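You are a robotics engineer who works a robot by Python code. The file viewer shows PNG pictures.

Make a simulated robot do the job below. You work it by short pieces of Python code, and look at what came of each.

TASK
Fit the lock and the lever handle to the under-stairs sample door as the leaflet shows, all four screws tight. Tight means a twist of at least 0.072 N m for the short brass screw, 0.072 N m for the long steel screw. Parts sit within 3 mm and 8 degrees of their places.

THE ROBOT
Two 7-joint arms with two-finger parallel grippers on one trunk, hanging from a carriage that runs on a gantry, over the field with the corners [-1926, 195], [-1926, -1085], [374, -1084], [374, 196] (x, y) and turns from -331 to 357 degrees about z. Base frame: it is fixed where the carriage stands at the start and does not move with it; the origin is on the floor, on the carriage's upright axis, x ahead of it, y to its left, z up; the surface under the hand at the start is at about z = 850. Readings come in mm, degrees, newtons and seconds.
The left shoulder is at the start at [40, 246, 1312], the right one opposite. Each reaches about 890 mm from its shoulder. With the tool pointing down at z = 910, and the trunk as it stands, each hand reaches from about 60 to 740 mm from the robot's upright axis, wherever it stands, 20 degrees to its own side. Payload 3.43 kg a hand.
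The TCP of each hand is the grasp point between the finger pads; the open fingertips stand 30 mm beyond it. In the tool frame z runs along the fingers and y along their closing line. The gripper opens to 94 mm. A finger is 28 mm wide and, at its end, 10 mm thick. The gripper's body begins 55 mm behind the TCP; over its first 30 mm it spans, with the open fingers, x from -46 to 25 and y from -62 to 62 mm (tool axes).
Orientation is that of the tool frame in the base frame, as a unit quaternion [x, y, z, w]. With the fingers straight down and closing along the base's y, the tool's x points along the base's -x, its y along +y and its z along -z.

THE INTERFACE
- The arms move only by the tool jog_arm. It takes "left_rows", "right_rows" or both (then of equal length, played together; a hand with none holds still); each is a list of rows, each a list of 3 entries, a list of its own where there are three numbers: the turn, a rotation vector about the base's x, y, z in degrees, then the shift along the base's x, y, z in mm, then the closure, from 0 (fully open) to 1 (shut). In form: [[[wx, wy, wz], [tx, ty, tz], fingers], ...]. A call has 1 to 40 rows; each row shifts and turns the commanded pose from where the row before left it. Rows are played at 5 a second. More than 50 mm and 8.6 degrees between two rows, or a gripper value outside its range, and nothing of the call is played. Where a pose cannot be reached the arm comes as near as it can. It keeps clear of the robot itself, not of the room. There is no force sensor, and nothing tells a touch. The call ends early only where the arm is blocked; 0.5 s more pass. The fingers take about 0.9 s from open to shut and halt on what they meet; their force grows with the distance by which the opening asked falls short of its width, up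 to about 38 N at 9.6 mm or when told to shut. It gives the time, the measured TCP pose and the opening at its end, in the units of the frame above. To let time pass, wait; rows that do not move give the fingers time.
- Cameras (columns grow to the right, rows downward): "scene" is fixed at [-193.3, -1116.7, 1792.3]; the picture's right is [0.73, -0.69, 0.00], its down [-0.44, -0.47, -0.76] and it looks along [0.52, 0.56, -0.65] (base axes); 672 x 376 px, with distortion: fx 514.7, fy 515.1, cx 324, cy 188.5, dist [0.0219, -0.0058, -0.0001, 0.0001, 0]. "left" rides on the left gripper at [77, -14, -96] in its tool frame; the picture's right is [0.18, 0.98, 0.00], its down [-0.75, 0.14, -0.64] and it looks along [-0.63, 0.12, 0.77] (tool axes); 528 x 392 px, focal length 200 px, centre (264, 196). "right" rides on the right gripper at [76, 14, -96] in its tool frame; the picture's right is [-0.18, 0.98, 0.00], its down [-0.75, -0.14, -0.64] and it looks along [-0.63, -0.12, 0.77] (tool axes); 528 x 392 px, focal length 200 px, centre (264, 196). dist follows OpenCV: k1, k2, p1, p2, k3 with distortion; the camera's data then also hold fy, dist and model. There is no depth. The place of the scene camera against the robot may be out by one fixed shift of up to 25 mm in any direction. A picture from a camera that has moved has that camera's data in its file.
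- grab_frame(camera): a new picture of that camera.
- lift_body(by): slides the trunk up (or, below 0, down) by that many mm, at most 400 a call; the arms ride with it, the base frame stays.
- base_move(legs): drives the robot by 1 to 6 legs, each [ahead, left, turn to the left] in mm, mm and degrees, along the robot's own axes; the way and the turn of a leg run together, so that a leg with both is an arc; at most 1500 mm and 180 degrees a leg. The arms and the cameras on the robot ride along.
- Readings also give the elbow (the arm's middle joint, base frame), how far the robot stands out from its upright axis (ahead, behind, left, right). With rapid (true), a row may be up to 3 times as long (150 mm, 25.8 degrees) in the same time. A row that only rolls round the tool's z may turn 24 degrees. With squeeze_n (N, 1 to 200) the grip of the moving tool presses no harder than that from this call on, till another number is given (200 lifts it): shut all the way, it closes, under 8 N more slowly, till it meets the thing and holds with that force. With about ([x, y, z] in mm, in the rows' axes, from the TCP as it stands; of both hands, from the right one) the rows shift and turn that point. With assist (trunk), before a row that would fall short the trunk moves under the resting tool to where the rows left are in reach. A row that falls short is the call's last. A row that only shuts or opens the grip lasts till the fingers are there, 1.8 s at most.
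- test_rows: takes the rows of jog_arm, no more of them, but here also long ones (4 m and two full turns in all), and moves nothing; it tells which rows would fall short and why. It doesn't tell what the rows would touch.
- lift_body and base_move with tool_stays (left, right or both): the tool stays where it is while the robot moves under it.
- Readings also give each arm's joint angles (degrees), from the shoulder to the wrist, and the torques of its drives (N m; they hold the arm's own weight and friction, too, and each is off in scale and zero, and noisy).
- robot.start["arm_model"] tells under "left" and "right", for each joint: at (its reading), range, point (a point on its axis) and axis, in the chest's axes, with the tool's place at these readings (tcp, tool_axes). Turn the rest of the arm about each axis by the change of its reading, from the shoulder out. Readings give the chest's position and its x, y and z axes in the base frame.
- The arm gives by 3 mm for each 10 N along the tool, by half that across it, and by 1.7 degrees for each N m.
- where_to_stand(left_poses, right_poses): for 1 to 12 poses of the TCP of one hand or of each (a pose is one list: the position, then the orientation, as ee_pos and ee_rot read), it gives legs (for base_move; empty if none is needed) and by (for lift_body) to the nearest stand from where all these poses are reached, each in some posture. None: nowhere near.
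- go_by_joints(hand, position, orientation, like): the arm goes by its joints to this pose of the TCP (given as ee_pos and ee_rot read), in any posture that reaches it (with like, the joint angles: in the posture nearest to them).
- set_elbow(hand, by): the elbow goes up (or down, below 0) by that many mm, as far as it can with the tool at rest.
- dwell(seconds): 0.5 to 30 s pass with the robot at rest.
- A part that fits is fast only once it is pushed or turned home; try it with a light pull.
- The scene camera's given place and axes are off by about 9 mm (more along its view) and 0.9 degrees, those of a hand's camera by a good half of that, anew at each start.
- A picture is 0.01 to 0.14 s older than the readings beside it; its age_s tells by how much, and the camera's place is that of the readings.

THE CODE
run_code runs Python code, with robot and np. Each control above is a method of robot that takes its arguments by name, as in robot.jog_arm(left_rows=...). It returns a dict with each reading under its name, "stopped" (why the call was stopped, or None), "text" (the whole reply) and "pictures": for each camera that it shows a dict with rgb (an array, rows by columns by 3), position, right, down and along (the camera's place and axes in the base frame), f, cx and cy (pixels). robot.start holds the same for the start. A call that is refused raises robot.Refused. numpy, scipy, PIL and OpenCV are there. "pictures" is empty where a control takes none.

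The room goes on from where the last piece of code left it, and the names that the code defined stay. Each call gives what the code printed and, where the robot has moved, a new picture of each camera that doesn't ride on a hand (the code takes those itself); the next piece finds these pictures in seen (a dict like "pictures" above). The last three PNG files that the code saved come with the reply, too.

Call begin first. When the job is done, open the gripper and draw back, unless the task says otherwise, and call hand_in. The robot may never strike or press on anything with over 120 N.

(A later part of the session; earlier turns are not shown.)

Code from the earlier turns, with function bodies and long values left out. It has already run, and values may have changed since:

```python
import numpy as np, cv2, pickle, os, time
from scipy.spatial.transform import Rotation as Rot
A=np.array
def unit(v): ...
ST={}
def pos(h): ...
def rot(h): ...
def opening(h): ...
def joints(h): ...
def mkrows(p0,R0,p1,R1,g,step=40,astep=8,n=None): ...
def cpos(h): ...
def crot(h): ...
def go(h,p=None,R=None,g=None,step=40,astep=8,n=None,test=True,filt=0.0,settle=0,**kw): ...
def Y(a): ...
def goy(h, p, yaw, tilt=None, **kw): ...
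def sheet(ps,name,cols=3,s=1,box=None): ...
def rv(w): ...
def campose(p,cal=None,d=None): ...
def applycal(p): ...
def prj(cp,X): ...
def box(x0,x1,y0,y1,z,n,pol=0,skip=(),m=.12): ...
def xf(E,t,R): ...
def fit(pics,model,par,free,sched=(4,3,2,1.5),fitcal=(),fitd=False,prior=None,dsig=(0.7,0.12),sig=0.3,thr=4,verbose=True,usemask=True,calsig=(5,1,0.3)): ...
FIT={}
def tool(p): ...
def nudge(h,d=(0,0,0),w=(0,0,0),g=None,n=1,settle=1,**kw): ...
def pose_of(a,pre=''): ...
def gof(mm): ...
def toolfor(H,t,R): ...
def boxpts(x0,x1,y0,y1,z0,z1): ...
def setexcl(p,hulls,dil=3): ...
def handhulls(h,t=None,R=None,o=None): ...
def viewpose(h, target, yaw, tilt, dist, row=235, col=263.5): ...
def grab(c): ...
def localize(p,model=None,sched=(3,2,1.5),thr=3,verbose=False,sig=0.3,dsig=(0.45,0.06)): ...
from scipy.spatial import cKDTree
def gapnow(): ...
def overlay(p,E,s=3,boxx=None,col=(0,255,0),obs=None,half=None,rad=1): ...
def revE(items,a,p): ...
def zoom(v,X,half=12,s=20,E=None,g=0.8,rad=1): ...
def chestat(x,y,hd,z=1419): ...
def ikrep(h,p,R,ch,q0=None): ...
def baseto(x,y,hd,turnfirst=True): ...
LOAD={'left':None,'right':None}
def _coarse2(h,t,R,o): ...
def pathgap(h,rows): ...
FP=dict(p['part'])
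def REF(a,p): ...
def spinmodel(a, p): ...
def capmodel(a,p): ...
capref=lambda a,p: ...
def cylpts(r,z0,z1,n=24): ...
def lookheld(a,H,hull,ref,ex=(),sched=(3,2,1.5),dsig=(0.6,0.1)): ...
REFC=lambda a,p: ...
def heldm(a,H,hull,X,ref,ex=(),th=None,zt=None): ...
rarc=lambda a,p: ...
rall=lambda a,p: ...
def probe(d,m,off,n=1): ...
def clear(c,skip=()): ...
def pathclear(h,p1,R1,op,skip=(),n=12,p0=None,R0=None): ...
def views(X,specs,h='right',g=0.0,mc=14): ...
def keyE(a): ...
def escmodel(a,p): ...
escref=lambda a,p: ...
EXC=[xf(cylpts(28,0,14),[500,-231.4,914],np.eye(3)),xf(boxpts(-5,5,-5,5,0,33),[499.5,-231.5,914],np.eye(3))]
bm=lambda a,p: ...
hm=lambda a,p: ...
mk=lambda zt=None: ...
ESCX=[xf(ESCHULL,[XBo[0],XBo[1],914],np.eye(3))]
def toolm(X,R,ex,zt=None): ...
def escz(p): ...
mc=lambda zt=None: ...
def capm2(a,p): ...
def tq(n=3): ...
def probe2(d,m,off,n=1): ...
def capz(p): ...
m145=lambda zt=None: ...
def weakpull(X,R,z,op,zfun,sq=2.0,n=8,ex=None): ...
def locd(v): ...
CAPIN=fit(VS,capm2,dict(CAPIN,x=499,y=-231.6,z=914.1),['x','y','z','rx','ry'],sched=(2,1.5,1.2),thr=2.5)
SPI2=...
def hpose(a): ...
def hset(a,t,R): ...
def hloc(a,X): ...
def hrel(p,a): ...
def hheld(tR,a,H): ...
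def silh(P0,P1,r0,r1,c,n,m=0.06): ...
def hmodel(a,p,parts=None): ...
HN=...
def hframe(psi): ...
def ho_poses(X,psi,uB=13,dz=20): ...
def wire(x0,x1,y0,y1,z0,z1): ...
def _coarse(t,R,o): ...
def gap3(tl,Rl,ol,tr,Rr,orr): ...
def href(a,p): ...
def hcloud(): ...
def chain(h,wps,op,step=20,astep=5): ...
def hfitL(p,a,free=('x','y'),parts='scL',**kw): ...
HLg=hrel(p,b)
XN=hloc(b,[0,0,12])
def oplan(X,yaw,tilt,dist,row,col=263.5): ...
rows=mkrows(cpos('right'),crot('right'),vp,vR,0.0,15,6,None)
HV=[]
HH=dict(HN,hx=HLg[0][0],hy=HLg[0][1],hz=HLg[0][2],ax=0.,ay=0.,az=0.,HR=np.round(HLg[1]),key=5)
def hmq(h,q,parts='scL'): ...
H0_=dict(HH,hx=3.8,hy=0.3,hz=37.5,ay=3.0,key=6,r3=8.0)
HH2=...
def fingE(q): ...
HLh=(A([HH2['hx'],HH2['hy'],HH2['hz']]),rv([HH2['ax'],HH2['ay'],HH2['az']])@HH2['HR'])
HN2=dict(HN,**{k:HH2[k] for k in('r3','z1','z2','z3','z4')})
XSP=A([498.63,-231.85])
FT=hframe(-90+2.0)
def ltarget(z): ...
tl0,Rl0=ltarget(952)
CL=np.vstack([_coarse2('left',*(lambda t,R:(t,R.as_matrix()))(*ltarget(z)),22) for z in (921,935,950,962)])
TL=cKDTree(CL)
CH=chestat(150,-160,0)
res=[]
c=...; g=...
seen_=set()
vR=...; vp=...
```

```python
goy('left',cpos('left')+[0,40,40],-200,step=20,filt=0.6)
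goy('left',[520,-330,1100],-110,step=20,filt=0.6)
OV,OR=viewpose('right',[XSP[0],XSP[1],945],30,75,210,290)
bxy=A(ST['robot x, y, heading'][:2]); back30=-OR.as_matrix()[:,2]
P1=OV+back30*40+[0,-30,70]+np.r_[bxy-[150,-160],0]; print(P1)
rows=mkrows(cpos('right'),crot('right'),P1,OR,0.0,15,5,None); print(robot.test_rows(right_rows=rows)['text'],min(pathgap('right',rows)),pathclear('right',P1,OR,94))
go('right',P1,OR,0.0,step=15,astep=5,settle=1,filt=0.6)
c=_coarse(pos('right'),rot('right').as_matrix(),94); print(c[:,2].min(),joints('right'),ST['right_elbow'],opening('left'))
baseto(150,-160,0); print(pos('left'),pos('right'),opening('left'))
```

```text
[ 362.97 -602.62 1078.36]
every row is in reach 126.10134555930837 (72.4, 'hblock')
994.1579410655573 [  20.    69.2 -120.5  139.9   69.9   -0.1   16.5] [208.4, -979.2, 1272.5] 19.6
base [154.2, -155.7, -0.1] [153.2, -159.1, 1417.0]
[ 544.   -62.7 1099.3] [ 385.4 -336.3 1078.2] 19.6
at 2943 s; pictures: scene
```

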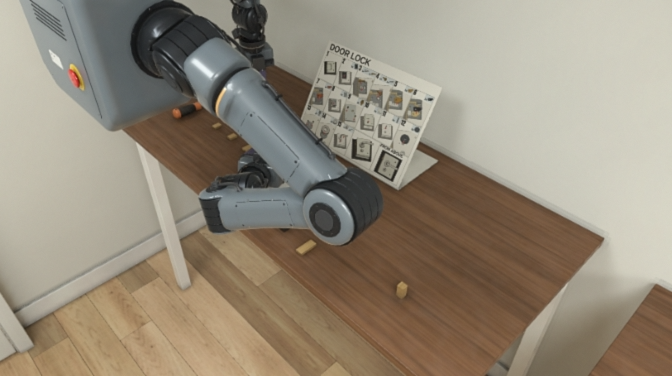

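```python
print(pathclear('right',OV,OR,94))
go('right',OV,OR,0.0,step=12,settle=2,filt=0.6); print(joints('right'),ST['right_elbow'])
tl1,Rl1=ltarget(1010); go('left',tl1+[0,60,0],Rl1,step=20,filt=0.6); go('left',tl1,Rl1,step=15,filt=0.6)
tl1,Rl1=ltarget(970); go('left',tl1,Rl1,step=10,settle=3,filt=0.6); print(gapnow(),joints('left'))
HHULL=[cylpts(10.5,0,52),boxpts(0,120,-9.5,9.5,31,55)]
def lookLH():
    p=grab('left'); t,R=tool(p); a=hheld((t,R),HN2,HLh)
    setexcl(p,handhulls('left',t,R)[:4]+[xf(h,*hpose(a)) for h in HHULL]+handhulls('right')+EXC+ESCX,1); localize(p,REF,sched=(2.5,1.5),dsig=(0.6,0.08)); p.pop('excl'); return p,hheld(tool(p),HN2,HLh)
def lookRH(a,tR):
    q=grab('right'); setexcl(q,handhulls('left',*tR)[:4]+[xf(h,*hpose(a)) for h in HHULL]+handhulls('right',*tool(q))[:4]+EXC+ESCX,1); localize(q,REF,sched=(3,2,1.5),dsig=(0.6,0.08)); q.pop('excl'); return q
p,a=lookLH(); q=lookRH(a,tool(p)); print(p['loc'],p['d'],q['loc'],q['d'],hpose(a))
E=lambda v:np.vstack([REF({},v),hmodel(dict(a,key=8),v,'scL'),spinmodel(dict(SPI2,key=9),v)])
sheet([overlay(p,E(p),3,(100,130,430,392)),overlay(q,E(q),3,(100,130,430,392))],'a.png',2)
```

```text
(55.7, 'board')
[  20.5   53.1 -115.1  122.    69.7   -7.5   23.3] [255.4, -658.4, 1199.1]
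49.27917156587207 [  85.7   -2.6 -112.4   96.3  -64.7   -7.8   99.6]
(62, 0.19, [0.28, 0.21, 0.14]) [-0.23 -2.02 -0.34 -0.1   0.04  0.07] (52, 0.22, [0.4, 0.14, 0.19]) [ 0.18  0.72 -0.24  0.09 -0.02 -0.1 ] (array([ 499.49, -235.89,  968.42]), array([[ 0.04,  1.  , -0.  ],
       [-1.  ,  0.04,  0.  ],
       [ 0.  ,  0.  ,  1.  ]]))
at 2951 s; pictures: scene, a.png
```

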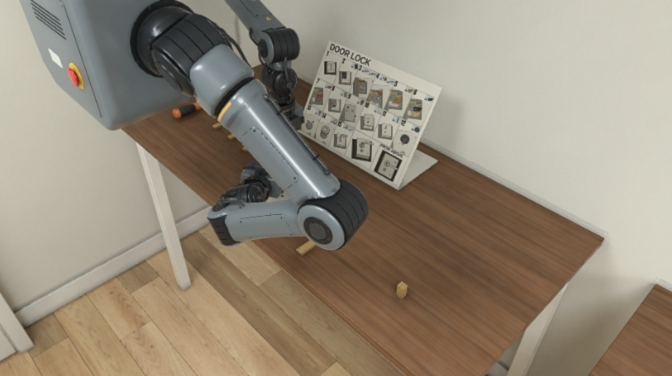

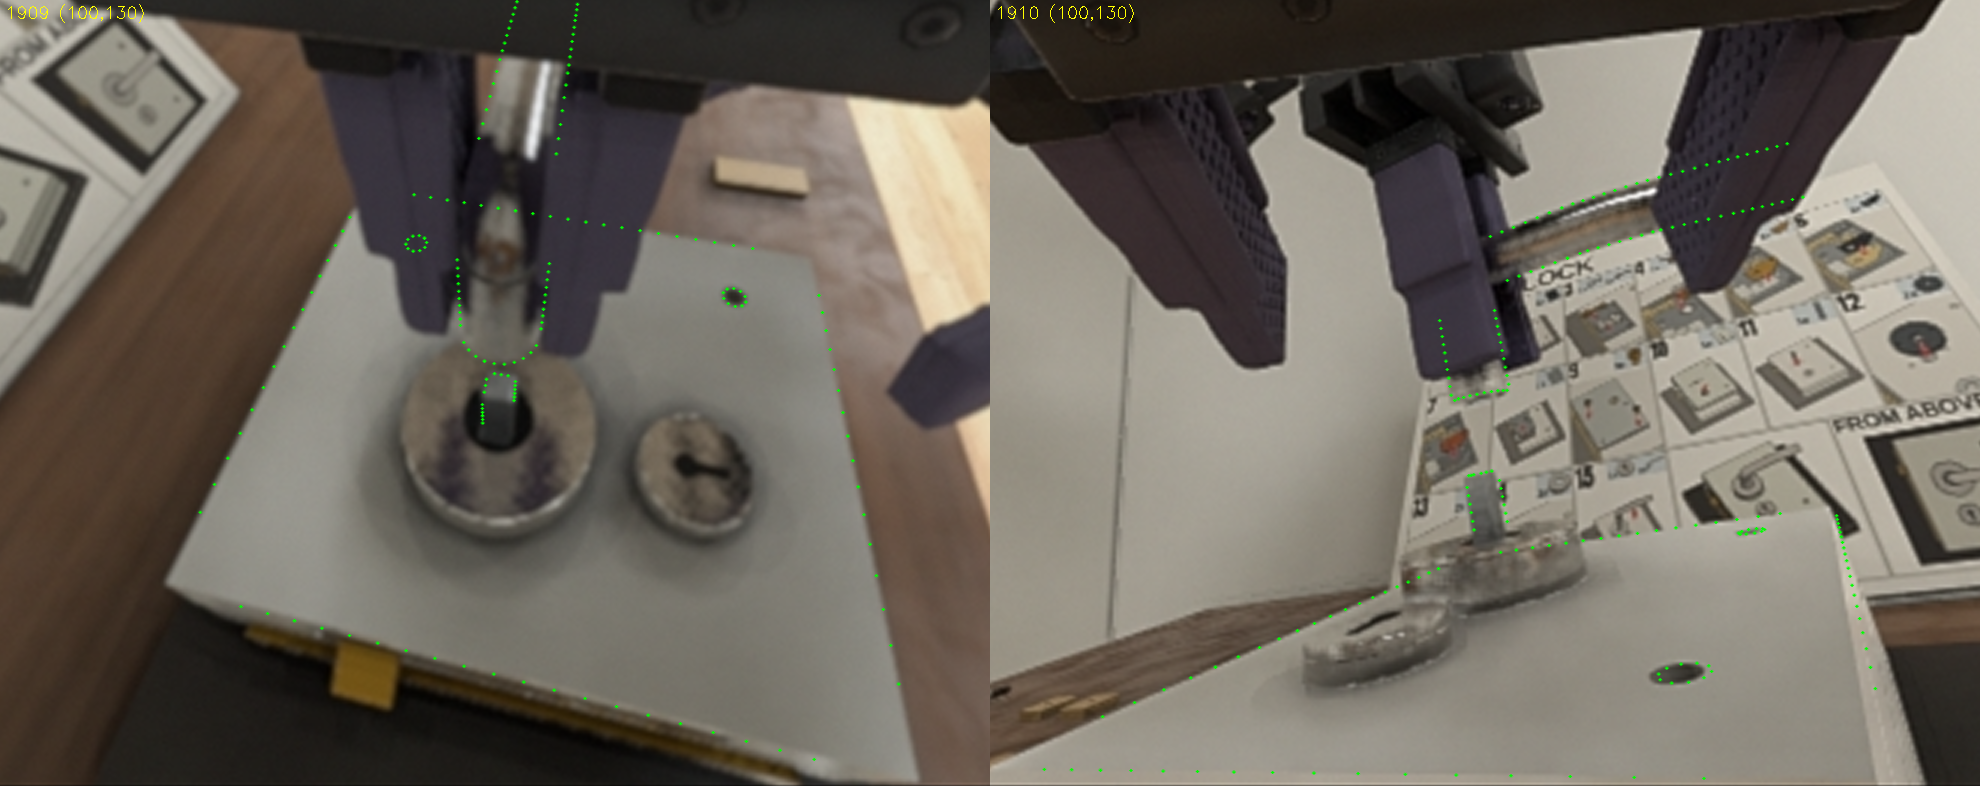

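```python
def REF2(a,p):
    E=REF(a,p); c=A(p['position']); t,R=pose_of(FP); L=(E[:,:3]-t)@R; cl=R.T@(c-t)
    drop=np.zeros(len(E),bool)
    if cl[1]>0: drop|=np.abs(L[:,1]-FP['v1'])<0.5
    if cl[1]<FP['v0']: drop|=np.abs(L[:,1]-FP['v0'])<0.5
    if cl[0]<-FP['L']/2: drop|=np.abs(L[:,0]+FP['L']/2)<0.5
    if cl[0]>FP['L']/2: drop|=np.abs(L[:,0]-FP['L']/2)<0.5
    return E[~drop]
CAPF=dict(CAPIN,rx=0,ry=0,z=914.2)
def relocate(v,hulls,extra=True):
    setexcl(v,hulls+EXC+ESCX,1); ex=v.pop('excl'); setexcl(v,hulls,1)
    def ref(a,p):
        E=REF2(a,p); uv,z=prj(campose(p,d=p['d0']),E[:,:3]); ui=np.clip(np.round(uv).astype(int),0,[527,391]); E=E[ex[ui[:,1],ui[:,0]]==0]
        if not extra: return E
        return np.vstack([E,spinmodel(dict(SPI2,key=9),p)]+([revE([('near',CAPF['rh'],CAPF['H'],80,10)],CAPF,p)] if p['cam']=='left' else []))
    localize(v,ref,sched=(3,2,1.5),dsig=(0.7,0.08)); v.pop('excl'); return v
def lookLH(p=None,extra=True):
    p=p or grab('left'); p['d']=p['d0'].copy(); applycal(p); t,R=tool(p); a=hheld((t,R),HN2,HLh)
    relocate(p,handhulls('left',t,R)[:4]+[xf(h,*hpose(a)) for h in HHULL]+handhulls('right'),extra); return p,hheld(tool(p),HN2,HLh)
def lookRH(a,tR,q=None,extra=True):
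    q=q or grab('right'); return relocate(q,handhulls('left',*tR)[:4]+[xf(h,*hpose(a)) for h in HHULL]+handhulls('right',*tool(q))[:4],extra)
for ex_ in (False,True):
    p,a=lookLH(p,ex_); q=lookRH(a,tool(p),q,ex_); print(p['loc'],p['d'],q['loc'],q['d'],hpose(a)[0])
E=lambda v:np.vstack([REF2({},v),hmodel(dict(a,key=8),v,'sc'),spinmodel(dict(SPI2,key=9),v),xf(np.vstack([box(-14,14,s*9.8,s*19.8,30,4) for s in(1,-1)]),*tool(p))])
sheet([zoom(v,[499,-232,955],42,11,E=E(v)) for v in (p,q)],'a.png',2)
```

```text
(45, 0.09, [0.3, 0.33, 0.15]) [-0.12 -1.83 -0.31 -0.11  0.04 -0.02] (44, 0.1, [0.44, 0.2, 0.21]) [-0.28 -0.83  0.06  0.12  0.02 -0.02] [ 499.5  -235.75  968.46]
(73, 0.15, [0.2, 0.2, 0.14]) [-0.06 -1.3  -0.33 -0.14  0.07  0.02] (60, 0.1, [0.33, 0.17, 0.16]) [-0.43 -0.89  0.11  0.11  0.03 -0.  ] [ 499.54 -235.27  968.47]
at 2951 s; pictures: a.png
```

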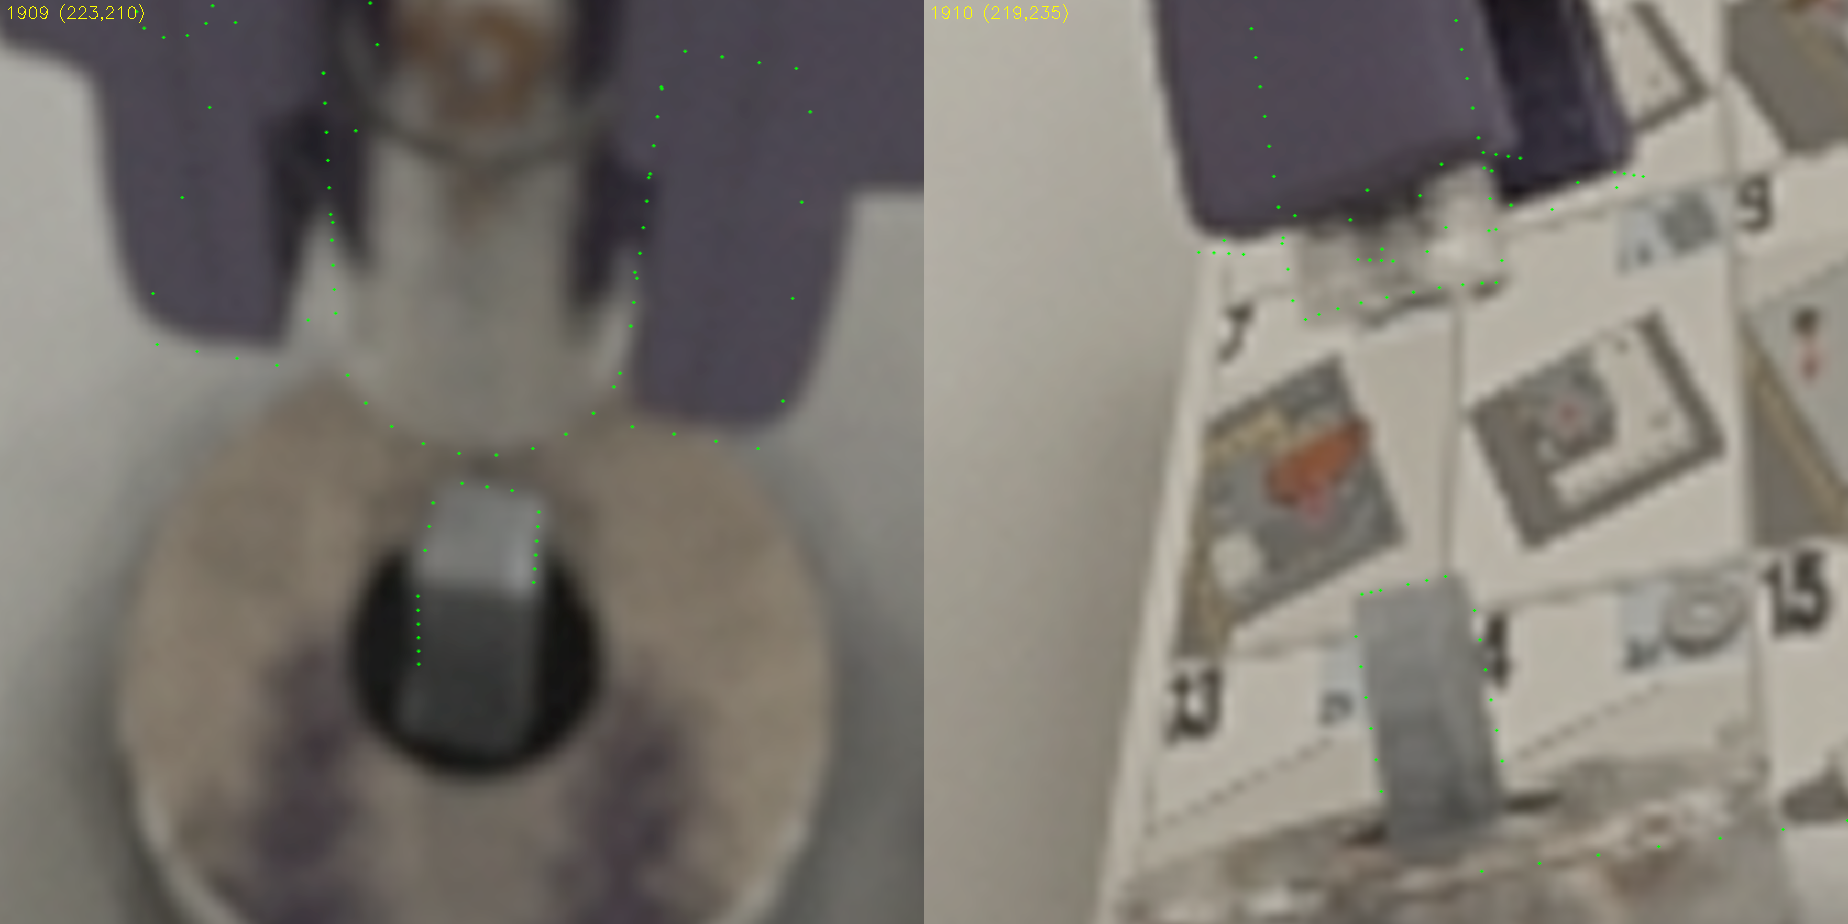

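```python
def hmeas(show=False,direct=True):
    p,a=lookLH(); q=lookRH(a,tool(p)); t,R=hpose(a)
    v=unit((t-A(q['position']))*[1,1,0]); l=A([v[1],-v[0],0])
    sh=lambda a:dict(a,x=a['x']+a['s']*l[0],y=a['y']+a['s']*l[1])
    def mq(a,q):
        t,R=hpose(sh(a)); c=R.T@(A(q['position'])-t); return xf(silh([0,0,0.6],[0,0,5.5],a['r1'],a['r1'],c,5,m=0),t,R)
    b=fit([q],mq,dict(a,s=0),['s'],sched=(2,1.5,1.2),thr=2,usemask=False,verbose=False); n=FIT['n']
    w=np.degrees(Rot.from_matrix(FT@R.T).as_rotvec())
    r=dict(p=p,q=q,a=a,b=sh(b),e=np.r_[XSP-t[:2],0],w=w,z=t[2],s=b['s'],l=l,off=t[2]-cpos('left')[2])
    print(q['id'],'end',np.round(np.r_[t[:2]-XSP,t[2]],2),'R-shift %.2f (%d)'%(b['s'],n),'w',w,'off %.1f'%r['off'],A(ST['left_joint torques'])[[0,2,3,6]],opening('left'))
    return r
def hshow(r,half=30,s=15,ov=True,name='a.png'):
    E=lambda v,a:np.vstack([hmodel(dict(a,key=8),v,'sc'),spinmodel(dict(SPI2,key=9),v)]) if ov else None
    sheet([zoom(r['p'],[499,-232,r['z']+2],half,s,E=E(r['p'],r['a'])),zoom(r['q'],[499,-232,r['z']-2],half,s,E=E(r['q'],r['a']))],name,2)
e=np.r_[XSP-hpose(a)[0][:2],0]; nudge('left',[e[0],e[1],-10],n=3,settle=2)
r=hmeas(); nudge('left',[r['e'][0],r['e'][1],951-r['z']],r['w']*0.8,n=3,settle=2)
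for k in range(3):
    r=hmeas()
    if np.abs(r['e']).max()<0.5: break
    nudge('left',r['e']*0.6,r['w']*0.5,settle=2)
hshow(r); hshow(r,ov=False,name='b.png')
```

```text
1912 end [ -0.41   1.15 958.15] R-shift 0.49 (8) w [ 0.07  0.16 -0.23] off -39.0 [19.01 11.34  1.79  0.39] 19.6
1914 end [  0.04   0.83 950.86] R-shift 0.49 (10) w [ 0.06  0.03 -0.23] off -39.1 [19.67 11.59  2.07  0.28] 19.6
1916 end [  0.01   0.97 950.35] R-shift 0.50 (10) w [ 0.07  0.03 -0.25] off -39.6 [19.09 11.61  1.65  0.3 ] 19.6
1918 end [ -0.23  -0.46 950.38] R-shift 0.58 (10) w [0.01 0.04 0.21] off -39.6 [19.   11.7   1.63  0.29] 19.6
at 2955 s; pictures: scene, a.png, b.png
```

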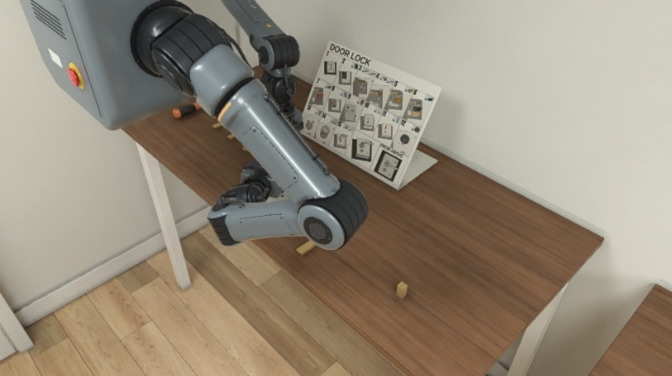

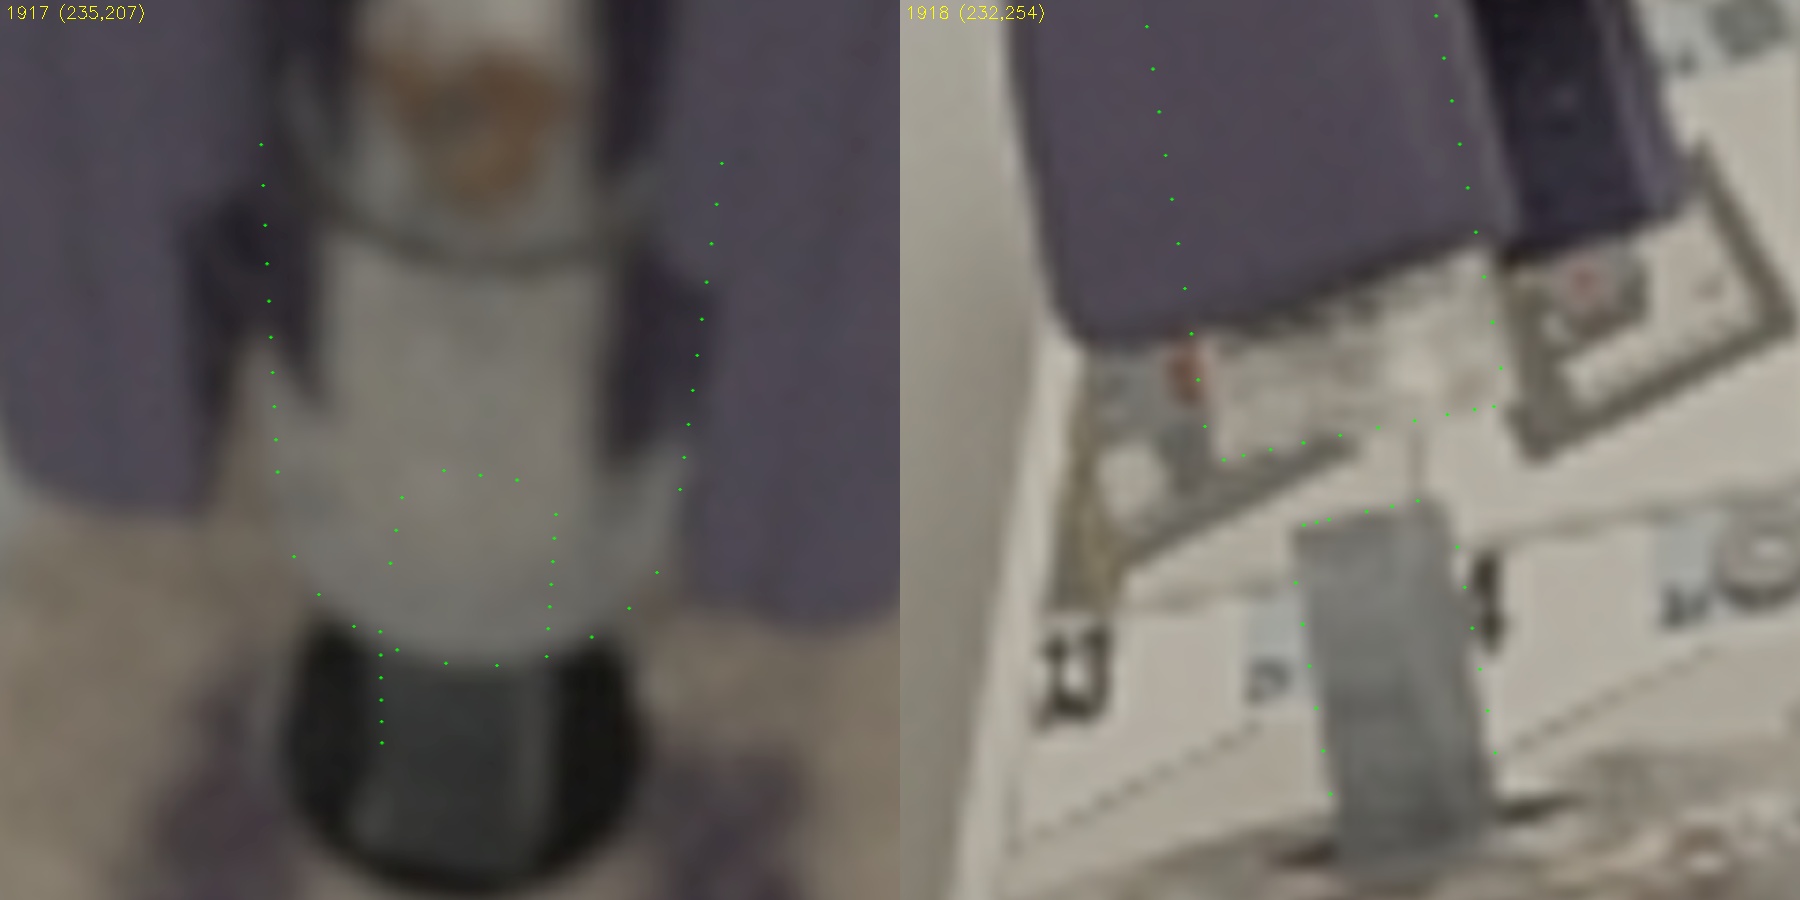

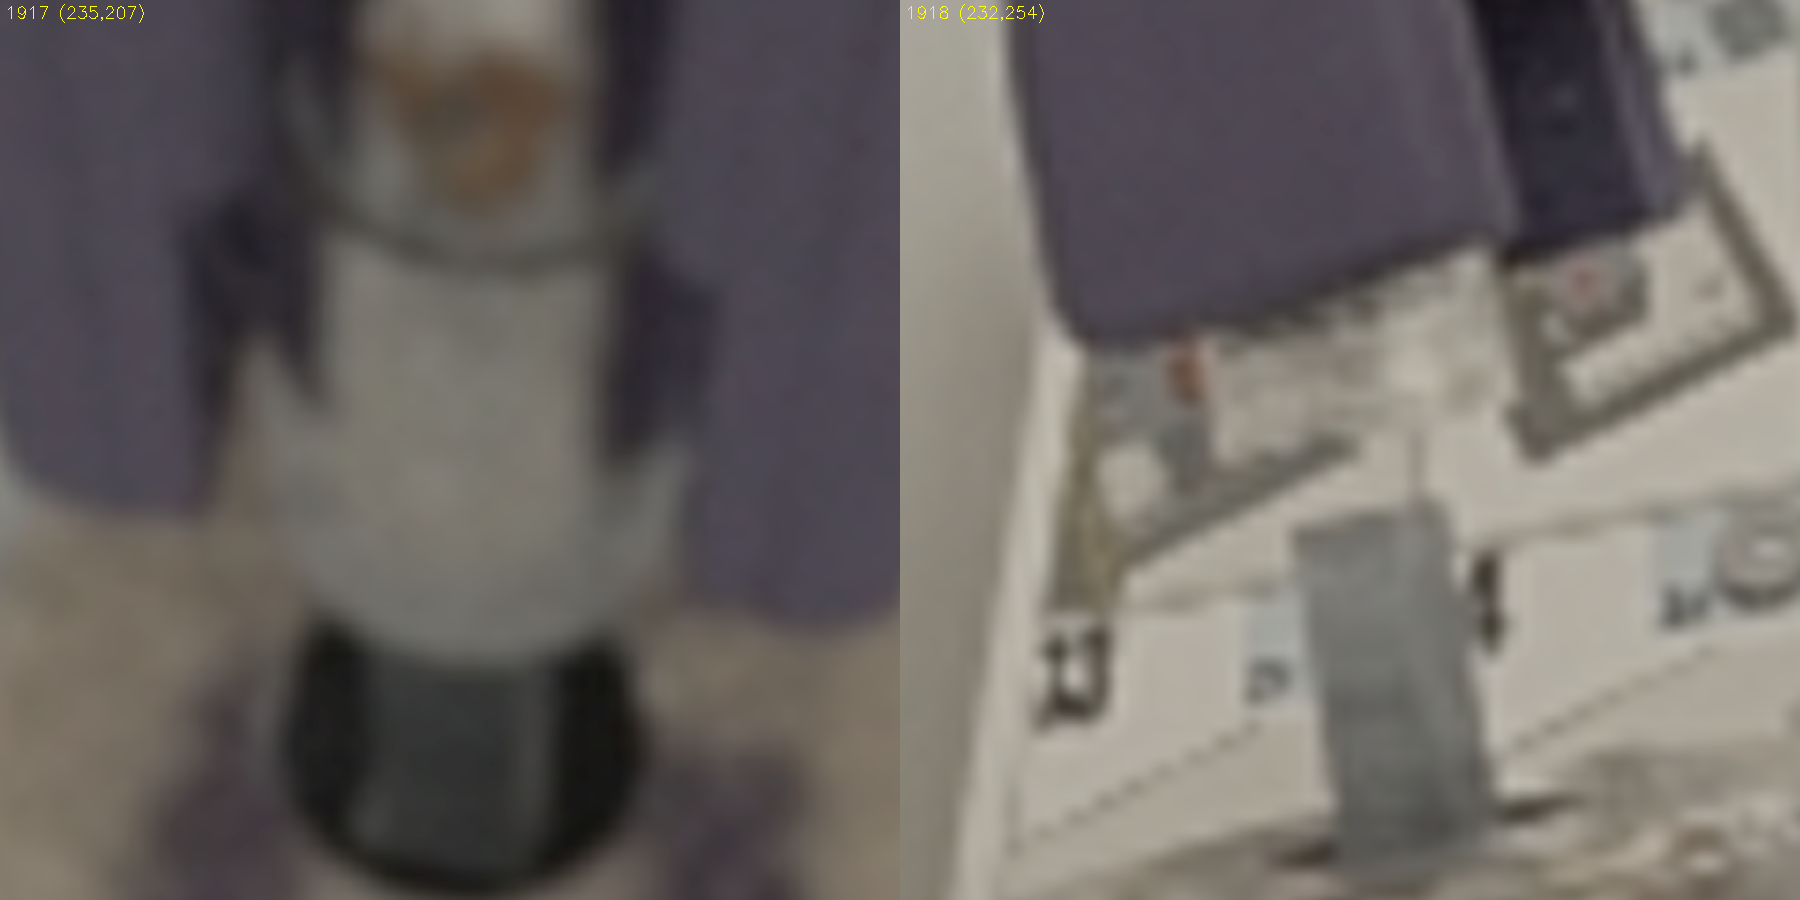

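```python
BIAS=A([-0.3,0.4,0])
def hdesc(zend,step=0.7,maxlag=2.0,nmax=20,base=None,gain=0.45):
    r=hmeas(); offs=[r['off']] if base is None else [base]
    for k in range(nmax):
        e=r['e']+BIAS; nudge('left',[gain*e[0],gain*e[1],-step],0.3*r['w'],settle=2); r=hmeas(); lag=r['off']-np.median(offs)
        if lag<0.8 and base is None: offs.append(r['off'])
        if lag>maxlag or r['z']<zend: break
    print('lag %.1f'%lag); return r,lag,float(np.median(offs))
r,lag,off=hdesc(941)
hshow(r,half=34,s=13)
```

```text
1920 end [ -0.21  -0.43 950.38] R-shift 0.60 (10) w [0.01 0.04 0.2 ] off -39.6 [19.   11.7   1.63  0.29] 19.6
1922 end [ -0.33  -0.56 950.28] R-shift 0.51 (10) w [0.01 0.03 0.21] off -39.0 [18.69 11.7   1.93  0.32] 19.6
1924 end [ -0.96   0.25 949.33] R-shift 0.58 (10) w [0.02 0.1  0.24] off -39.2 [18.87 11.66  1.4   0.28] 19.6
1926 end [  0.4    0.3  948.38] R-shift 0.48 (10) w [0.   0.03 0.18] off -39.5 [19.26 11.48  1.82  0.33] 19.6
1928 end [  0.31   0.42 947.87] R-shift 0.45 (10) w [-0.04  0.05  0.23] off -39.3 [19.43 11.92  1.45  0.33] 19.6
1930 end [ -0.52   1.23 947.4 ] R-shift 0.43 (10) w [-0.15 -0.01 -0.25] off -39.1 [18.95 11.5   1.5   0.28] 19.6
1932 end [  0.12   0.64 946.85] R-shift 0.44 (10) w [-0.08  0.02 -0.27] off -38.9 [19.42 11.27  1.77  0.31] 19.6
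1934 end [  0.27   0.09 947.01] R-shift 0.39 (10) w [-0.06 -0.2   0.11] off -38.1 [20.14 11.48  1.66  0.37] 19.6
1936 end [ -0.18   0.76 946.24] R-shift 0.45 (10) w [-0.05 -0.17  0.14] off -38.1 [18.89 11.36  1.22  0.31] 19.6
1938 end [ -1.38  -0.25 945.37] R-shift 0.41 (9) w [-0.06 -0.2   0.07] off -38.3 [19.26 11.46  1.62  0.39] 19.6
1940 end [ -0.62  -0.14 944.47] R-shift 0.39 (10) w [-0.1  -0.13  0.13] off -38.5 [18.78 11.52  2.28  0.35] 19.6
1942 end [ -0.52   0.68 943.21] R-shift 0.50 (10) w [-0.11 -0.19  0.16] off -39.0 [18.93 11.29  1.62  0.4 ] 19.6
1944 end [ -0.49   0.58 943.24] R-shift 0.48 (10) w [-0.1  -0.19  0.15] off -38.3 [19.29 11.64  2.1   0.37] 19.6
1946 end [ -0.68   0.71 941.63] R-shift 0.42 (10) w [ 0.16  0.15 -0.43] off -39.2 [19.79 11.89  1.55  0.27] 19.6
1948 end [ -0.08   0.06 941.57] R-shift 0.60 (9) w [ 0.21  0.15 -0.35] off -38.6 [19.84 11.85  1.62  0.34] 19.6
1950 end [ -0.08   0.3  941.15] R-shift 0.72 (10) w [0.1  0.17 0.14] off -38.3 [19.21 11.73  1.73  0.35] 19.6
1952 end [ -0.36   0.38 940.12] R-shift 0.69 (9) w [0.01 0.16 0.21] off -38.6 [18.54 11.75  1.59  0.37] 19.6
lag 0.4
at 2966 s; pictures: scene, a.png
```

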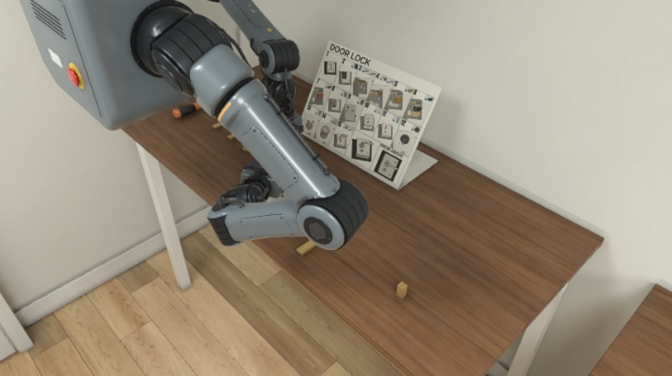

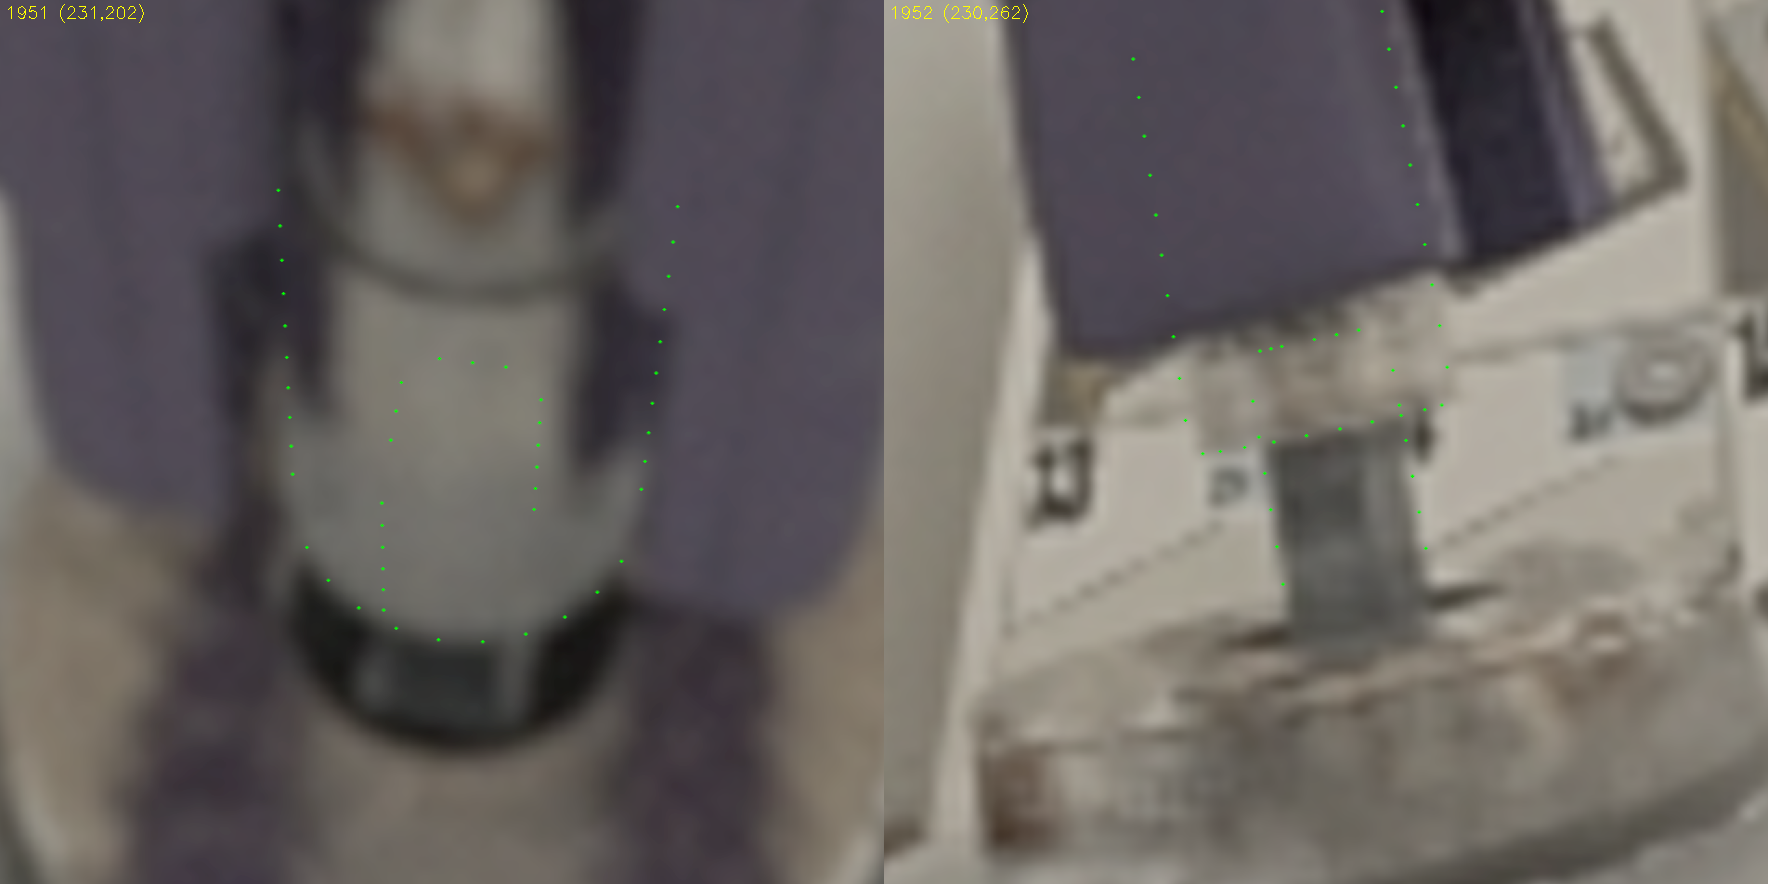

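```python
r,lag,off=hdesc(921.5,step=1.0,maxlag=2.4,nmax=26,base=-38.9,gain=0.35)
hshow(r,half=34,s=13)
```

```text
1954 end [ -0.38   0.36 940.12] R-shift 0.73 (10) w [0.01 0.16 0.2 ] off -38.6 [18.54 11.75  1.59  0.37] 19.6
1956 end [  0.21  -0.04 939.03] R-shift 0.71 (10) w [0.06 0.15 0.17] off -38.7 [18.98 11.44  1.82  0.29] 19.6
1958 end [ -0.61   0.71 938.2 ] R-shift 0.87 (10) w [0.06 0.1  0.17] off -38.6 [18.87 11.33  2.    0.34] 19.6
1960 end [ -0.92   0.73 936.68] R-shift 0.64 (10) w [0.08 0.23 0.18] off -39.1 [19.39 11.46  1.97  0.33] 19.6
1962 end [ -1.35  -0.26 935.19] R-shift 0.68 (10) w [-0.11 -0.4  -0.22] off -39.6 [19.04 11.37  1.63  0.28] 19.6
1964 end [ -0.64   0.56 934.55] R-shift 0.75 (10) w [-0.04 -0.45 -0.24] off -39.2 [19.43 11.75  2.    0.32] 19.6
1966 end [ -0.8    0.59 934.03] R-shift 0.85 (10) w [ 0.22 -0.05 -0.2 ] off -38.7 [18.99 11.46  1.89  0.35] 19.6
1968 end [ -0.06   0.   932.48] R-shift 0.59 (10) w [ 0.21 -0.07 -0.17] off -39.3 [19.16 11.49  2.33  0.38] 19.6
1970 end [ -0.02   0.62 931.3 ] R-shift 0.58 (10) w [-0.21  0.13  0.14] off -39.5 [18.9  11.28  1.96  0.31] 19.6
1972 end [ -0.23   0.59 930.77] R-shift 0.70 (10) w [-0.25  0.17  0.1 ] off -39.0 [18.67 11.46  1.82  0.34] 19.6
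1974 end [  0.5   -0.09 930.27] R-shift 0.52 (10) w [-0.27  0.12  0.19] off -38.5 [18.9  11.52  2.32  0.27] 19.6
1976 end [  0.27  -0.24 929.79] R-shift 0.46 (9) w [ 0.04 -0.27  0.17] off -38.0 [19.07 11.89  1.9   0.33] 19.6
1978 end [  0.06  -0.01 928.76] R-shift 0.48 (10) w [-0.02 -0.21  0.13] off -38.0 [18.74 11.09  1.56  0.31] 19.6
1980 end [  0.8    0.94 927.88] R-shift 0.71 (10) w [ 0.02 -0.25  0.17] off -37.9 [19.02 10.52  2.24  0.36] 19.6
1982 end [  0.72   0.77 927.87] R-shift 0.58 (9) w [-0.13  0.32 -0.28] off -36.9 [18.09 10.59  2.23  0.31] 19.6
1984 end [  0.78   0.77 927.73] R-shift 0.82 (10) w [-0.16  0.45 -0.35] off -36.0 [16.24 10.26  2.45  0.31] 19.6
lag 2.9
at 2977 s; pictures: scene, a.png
```

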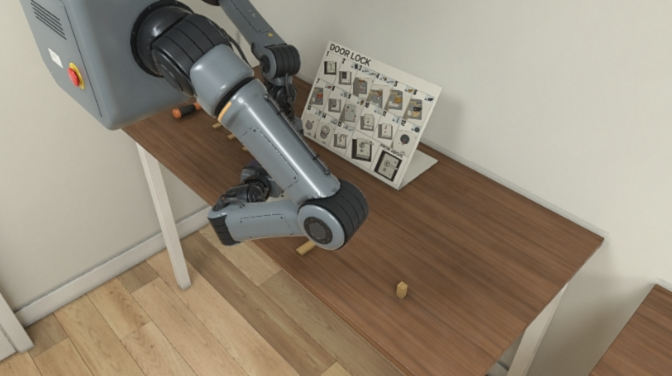

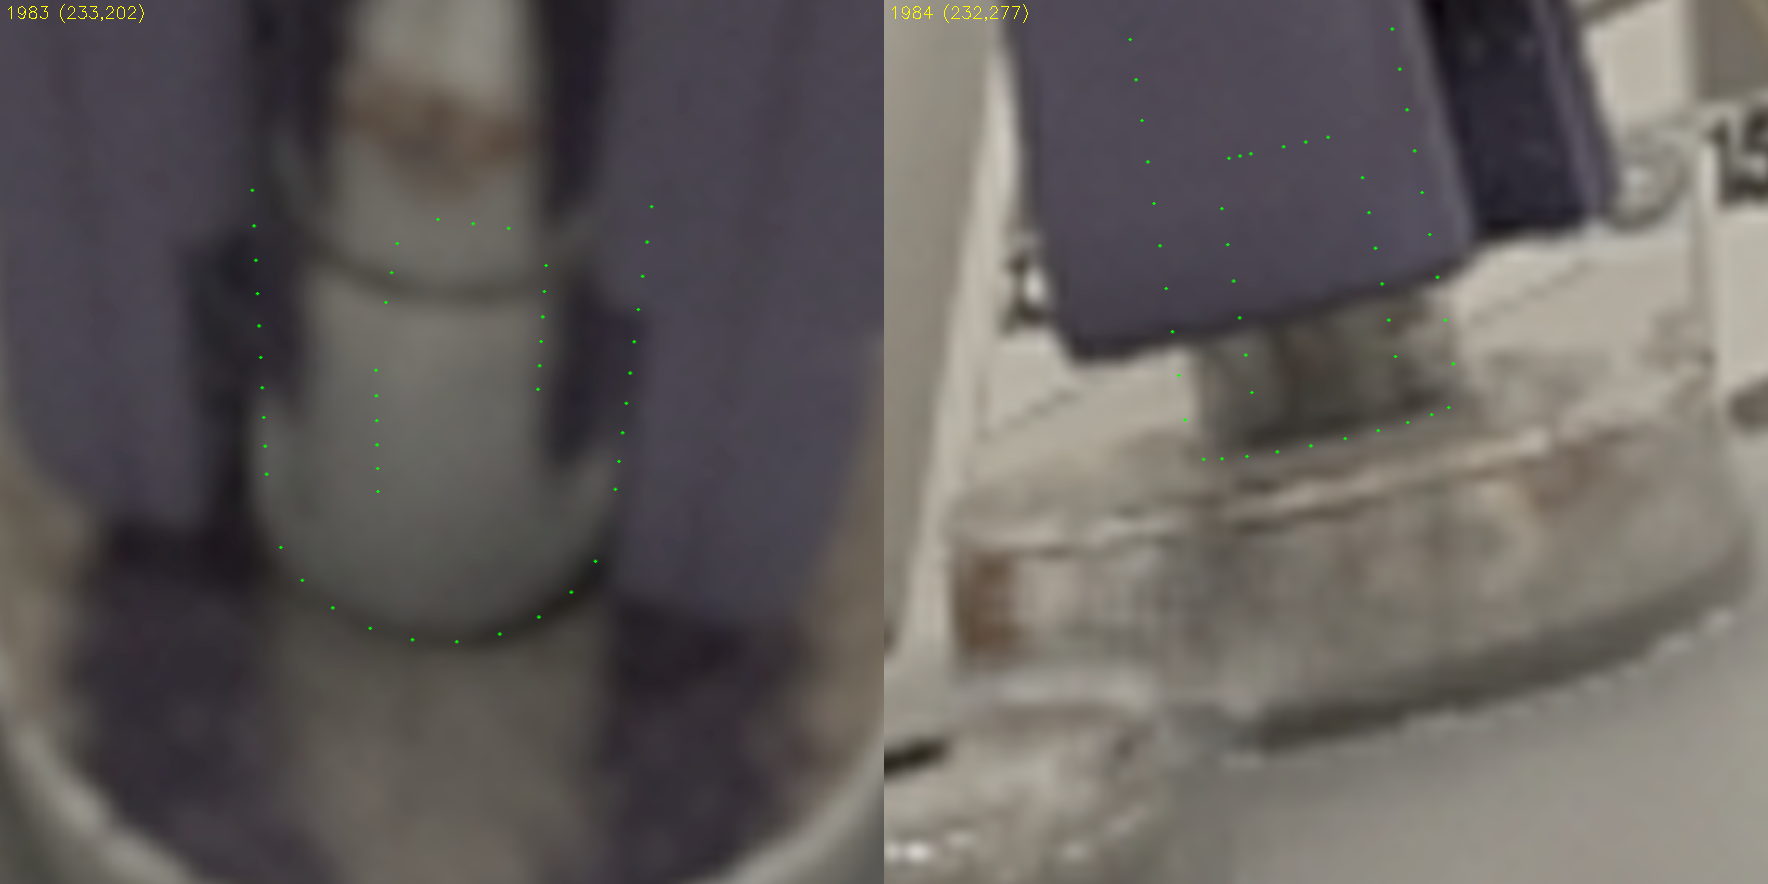

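```python
nudge('left',[0,0,lag+1.6],n=2,settle=2)
BIAS=A([-0.4,0.45,0])
for k in range(7):
    r=hmeas(); e=r['e']+BIAS
    if np.abs(e[:2]).max()<0.35: break
    nudge('left',e*0.55,r['w']*0.4,settle=2)
r,lag,off=hdesc(921.5,step=0.7,maxlag=2.4,nmax=16,base=-38.7,gain=0.3)
hshow(r,half=34,s=13)
```

```text
1986 end [ -0.7    1.59 928.99] R-shift 0.82 (10) w [ 0.04 -0.03 -0.15] off -39.2 [19.96 11.55  1.74  0.33] 19.6
1988 end [  0.29   0.59 928.7 ] R-shift 0.57 (10) w [-0.06  0.08 -0.2 ] off -39.5 [18.84 11.34  1.81  0.36] 19.6
1990 end [ -0.74  -0.2  929.27] R-shift 0.65 (10) w [-0.02  0.16 -0.2 ] off -39.0 [19.54 11.25  1.66  0.37] 19.6
1992 end [ -0.62  -0.24 929.24] R-shift 0.55 (10) w [-0.02  0.15 -0.23] off -39.0 [19.15 11.35  2.36  0.36] 19.6
1994 end [ -0.32   0.57 929.97] R-shift 0.51 (10) w [ 0.07 -0.18  0.14] off -38.3 [19.7  11.42  1.86  0.35] 19.6
1996 end [ -0.32   0.77 929.98] R-shift 0.70 (10) w [ 0.08 -0.18  0.13] off -38.3 [19.7  11.42  1.86  0.35] 19.6
1998 end [ -0.2   -0.58 928.44] R-shift 0.44 (10) w [ 0.01 -0.14  0.16] off -39.1 [19.13 11.37  1.98  0.28] 19.6
2000 end [ -0.31  -0.53 927.9 ] R-shift 0.42 (10) w [ 0.   -0.16  0.13] off -38.9 [18.91 11.51  1.87  0.32] 19.6
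2002 end [  0.3    0.57 927.36] R-shift 0.77 (10) w [ 0.06 -0.14  0.1 ] off -38.8 [18.95 11.55  1.79  0.39] 19.6
2004 end [  0.18   0.6  926.83] R-shift 0.76 (10) w [ 0.08 -0.14  0.11] off -38.6 [19.18 11.66  1.97  0.33] 19.6
2006 end [ -1.13   1.12 925.38] R-shift 0.94 (10) w [ 0.07 -0.08  0.11] off -39.3 [18.88 11.68  1.72  0.33] 19.6
2008 end [ -1.12   1.04 925.37] R-shift 0.75 (10) w [ 0.06 -0.07  0.12] off -38.7 [19.23 11.36  1.87  0.37] 19.6
2010 end [ -1.08   0.35 924.08] R-shift -0.14 (8) w [ 0.01 -0.04  0.12] off -39.3 [18.04 11.24  2.66  0.34] 19.6
2012 end [ -1.07   0.49 923.37] R-shift -0.11 (7) w [ 0.05 -0.15  0.11] off -39.3 [18.34 11.41  2.    0.29] 19.6
2014 end [ -0.74  -0.09 922.18] R-shift 0.24 (7) w [ 0.03 -0.2   0.22] off -39.8 [18.7  11.42  1.56  0.39] 19.6
2016 end [ -0.64   0.3  921.95] R-shift -0.43 (9) w [-0.14  0.31 -0.22] off -39.3 [19.74 11.67  2.36  0.39] 19.6
2018 end [ -0.42   0.4  922.05] R-shift -0.07 (9) w [-0.13  0.31 -0.22] off -38.5 [19.35 11.06  1.92  0.32] 19.6
2020 end [ -0.77   0.32 921.14] R-shift 0.28 (9) w [ 0.12  0.03 -0.31] off -38.7 [18.82 10.97  1.91  0.36] 19.6
lag 0.0
at 2989 s; pictures: scene, a.png
```

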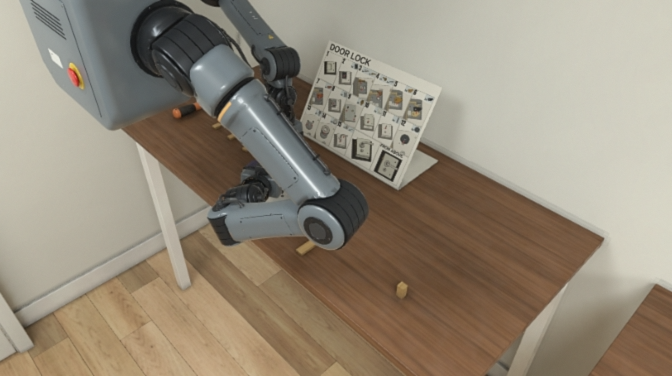

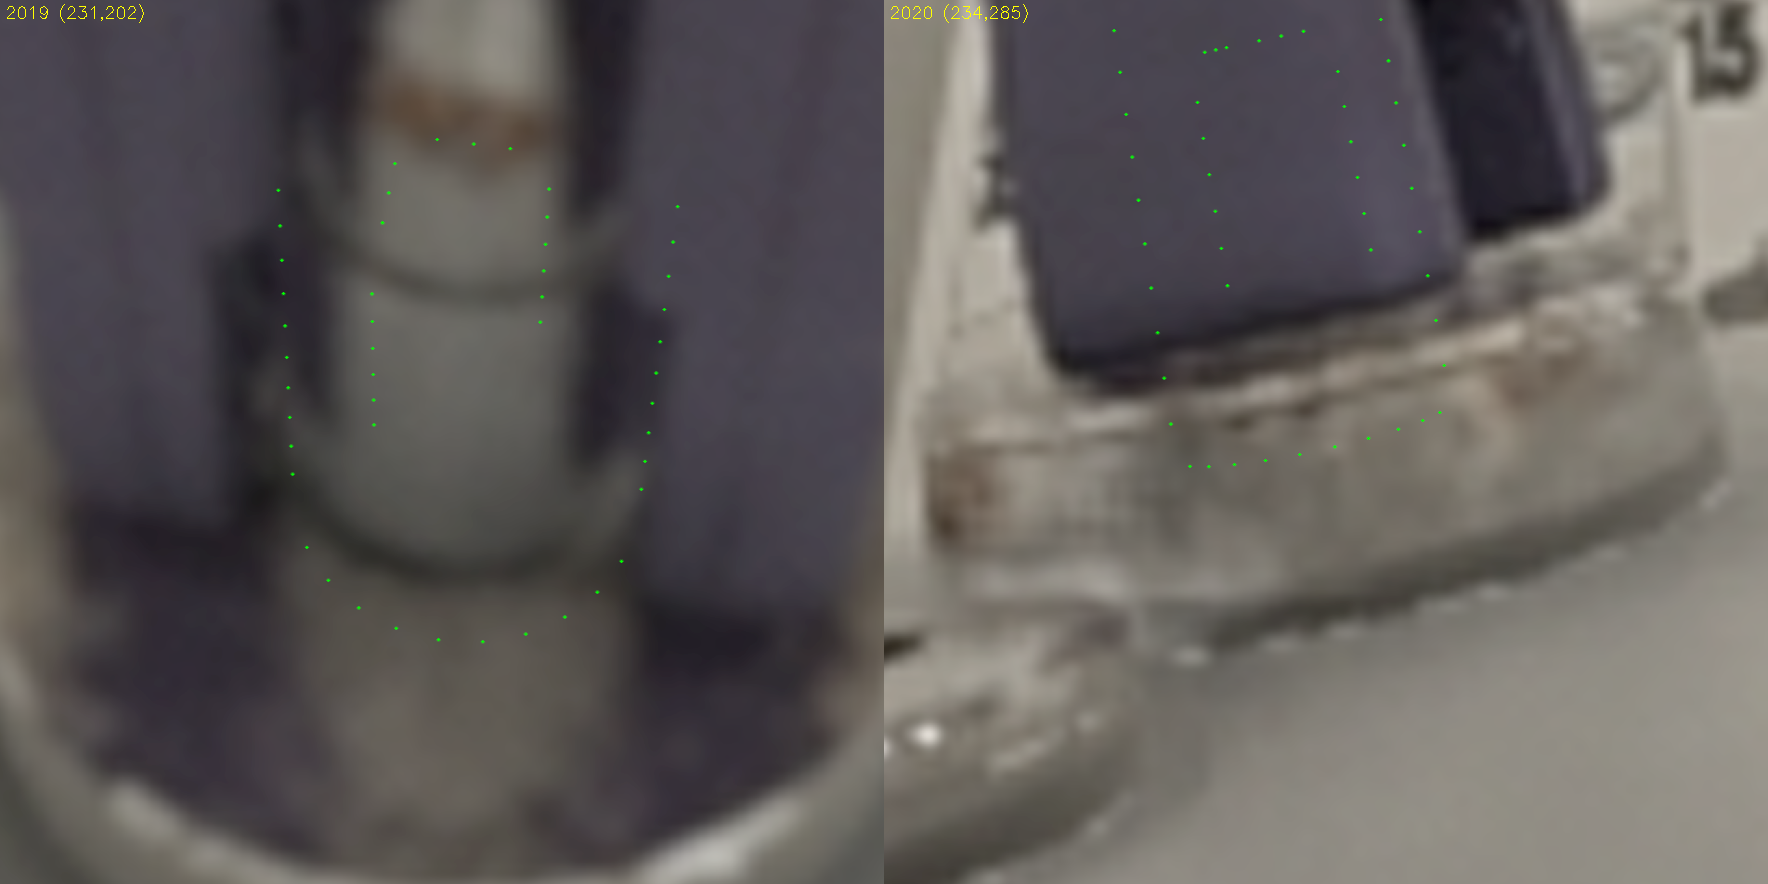

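```python
FT=hframe(-90)
nudge('left',w=[0,0,-2.2],n=2,settle=2); r=hmeas()
for k in range(7):
    nudge('left',[0,0,-0.8],settle=2,maxerr=10); r=hmeas(); lag=r['off']+38.9
    if lag>3.4: break
print('lag',lag)
nudge('left',[0,0,lag-0.8],settle=2,maxerr=10); r=hmeas()
nudge('left',g=gof(24),settle=5); nudge('left',g=gof(36),settle=3); LOAD['left']=None
nudge('left',[0,0,5],n=2,settle=2); q=grab('right'); p=grab('left')
sheet([zoom(p,[499,-232,945],70,6),zoom(q,[499,-262,945],90,840/180)],'a.png',2)
```

```text
2022 end [ -0.73   0.5  921.16] R-shift -0.05 (10) w [ 0.24  0.17 -0.05] off -38.7 [18.83 11.01  1.83  0.32] 19.6
2024 end [ -0.26   0.5  921.32] R-shift -0.01 (9) w [-0.32 -0.3   0.  ] off -37.7 [18.39 10.86  1.16  0.19] 19.6
2026 end [ -0.24   0.69 921.33] R-shift 0.33 (9) w [-0.39 -0.35 -0.01] off -36.9 [16.91  9.25  2.24  0.31] 19.6
2028 end [ -0.23   0.75 921.32] R-shift -0.55 (7) w [-0.36 -0.33 -0.01] off -36.1 [16.19  9.27  2.48  0.39] 19.6
2030 end [ -0.21   0.62 921.29] R-shift -0.31 (10) w [-0.3  -0.3  -0.03] off -35.3 [14.92  8.04  2.17  0.32] 19.6
lag 3.555155315608907
2032 end [ -0.21   0.61 921.28] R-shift 0.12 (10) w [-0.29 -0.3  -0.03] off -38.1 [16.99 10.36  2.43  0.28] 19.6
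at 2998 s; pictures: scene, a.png
```

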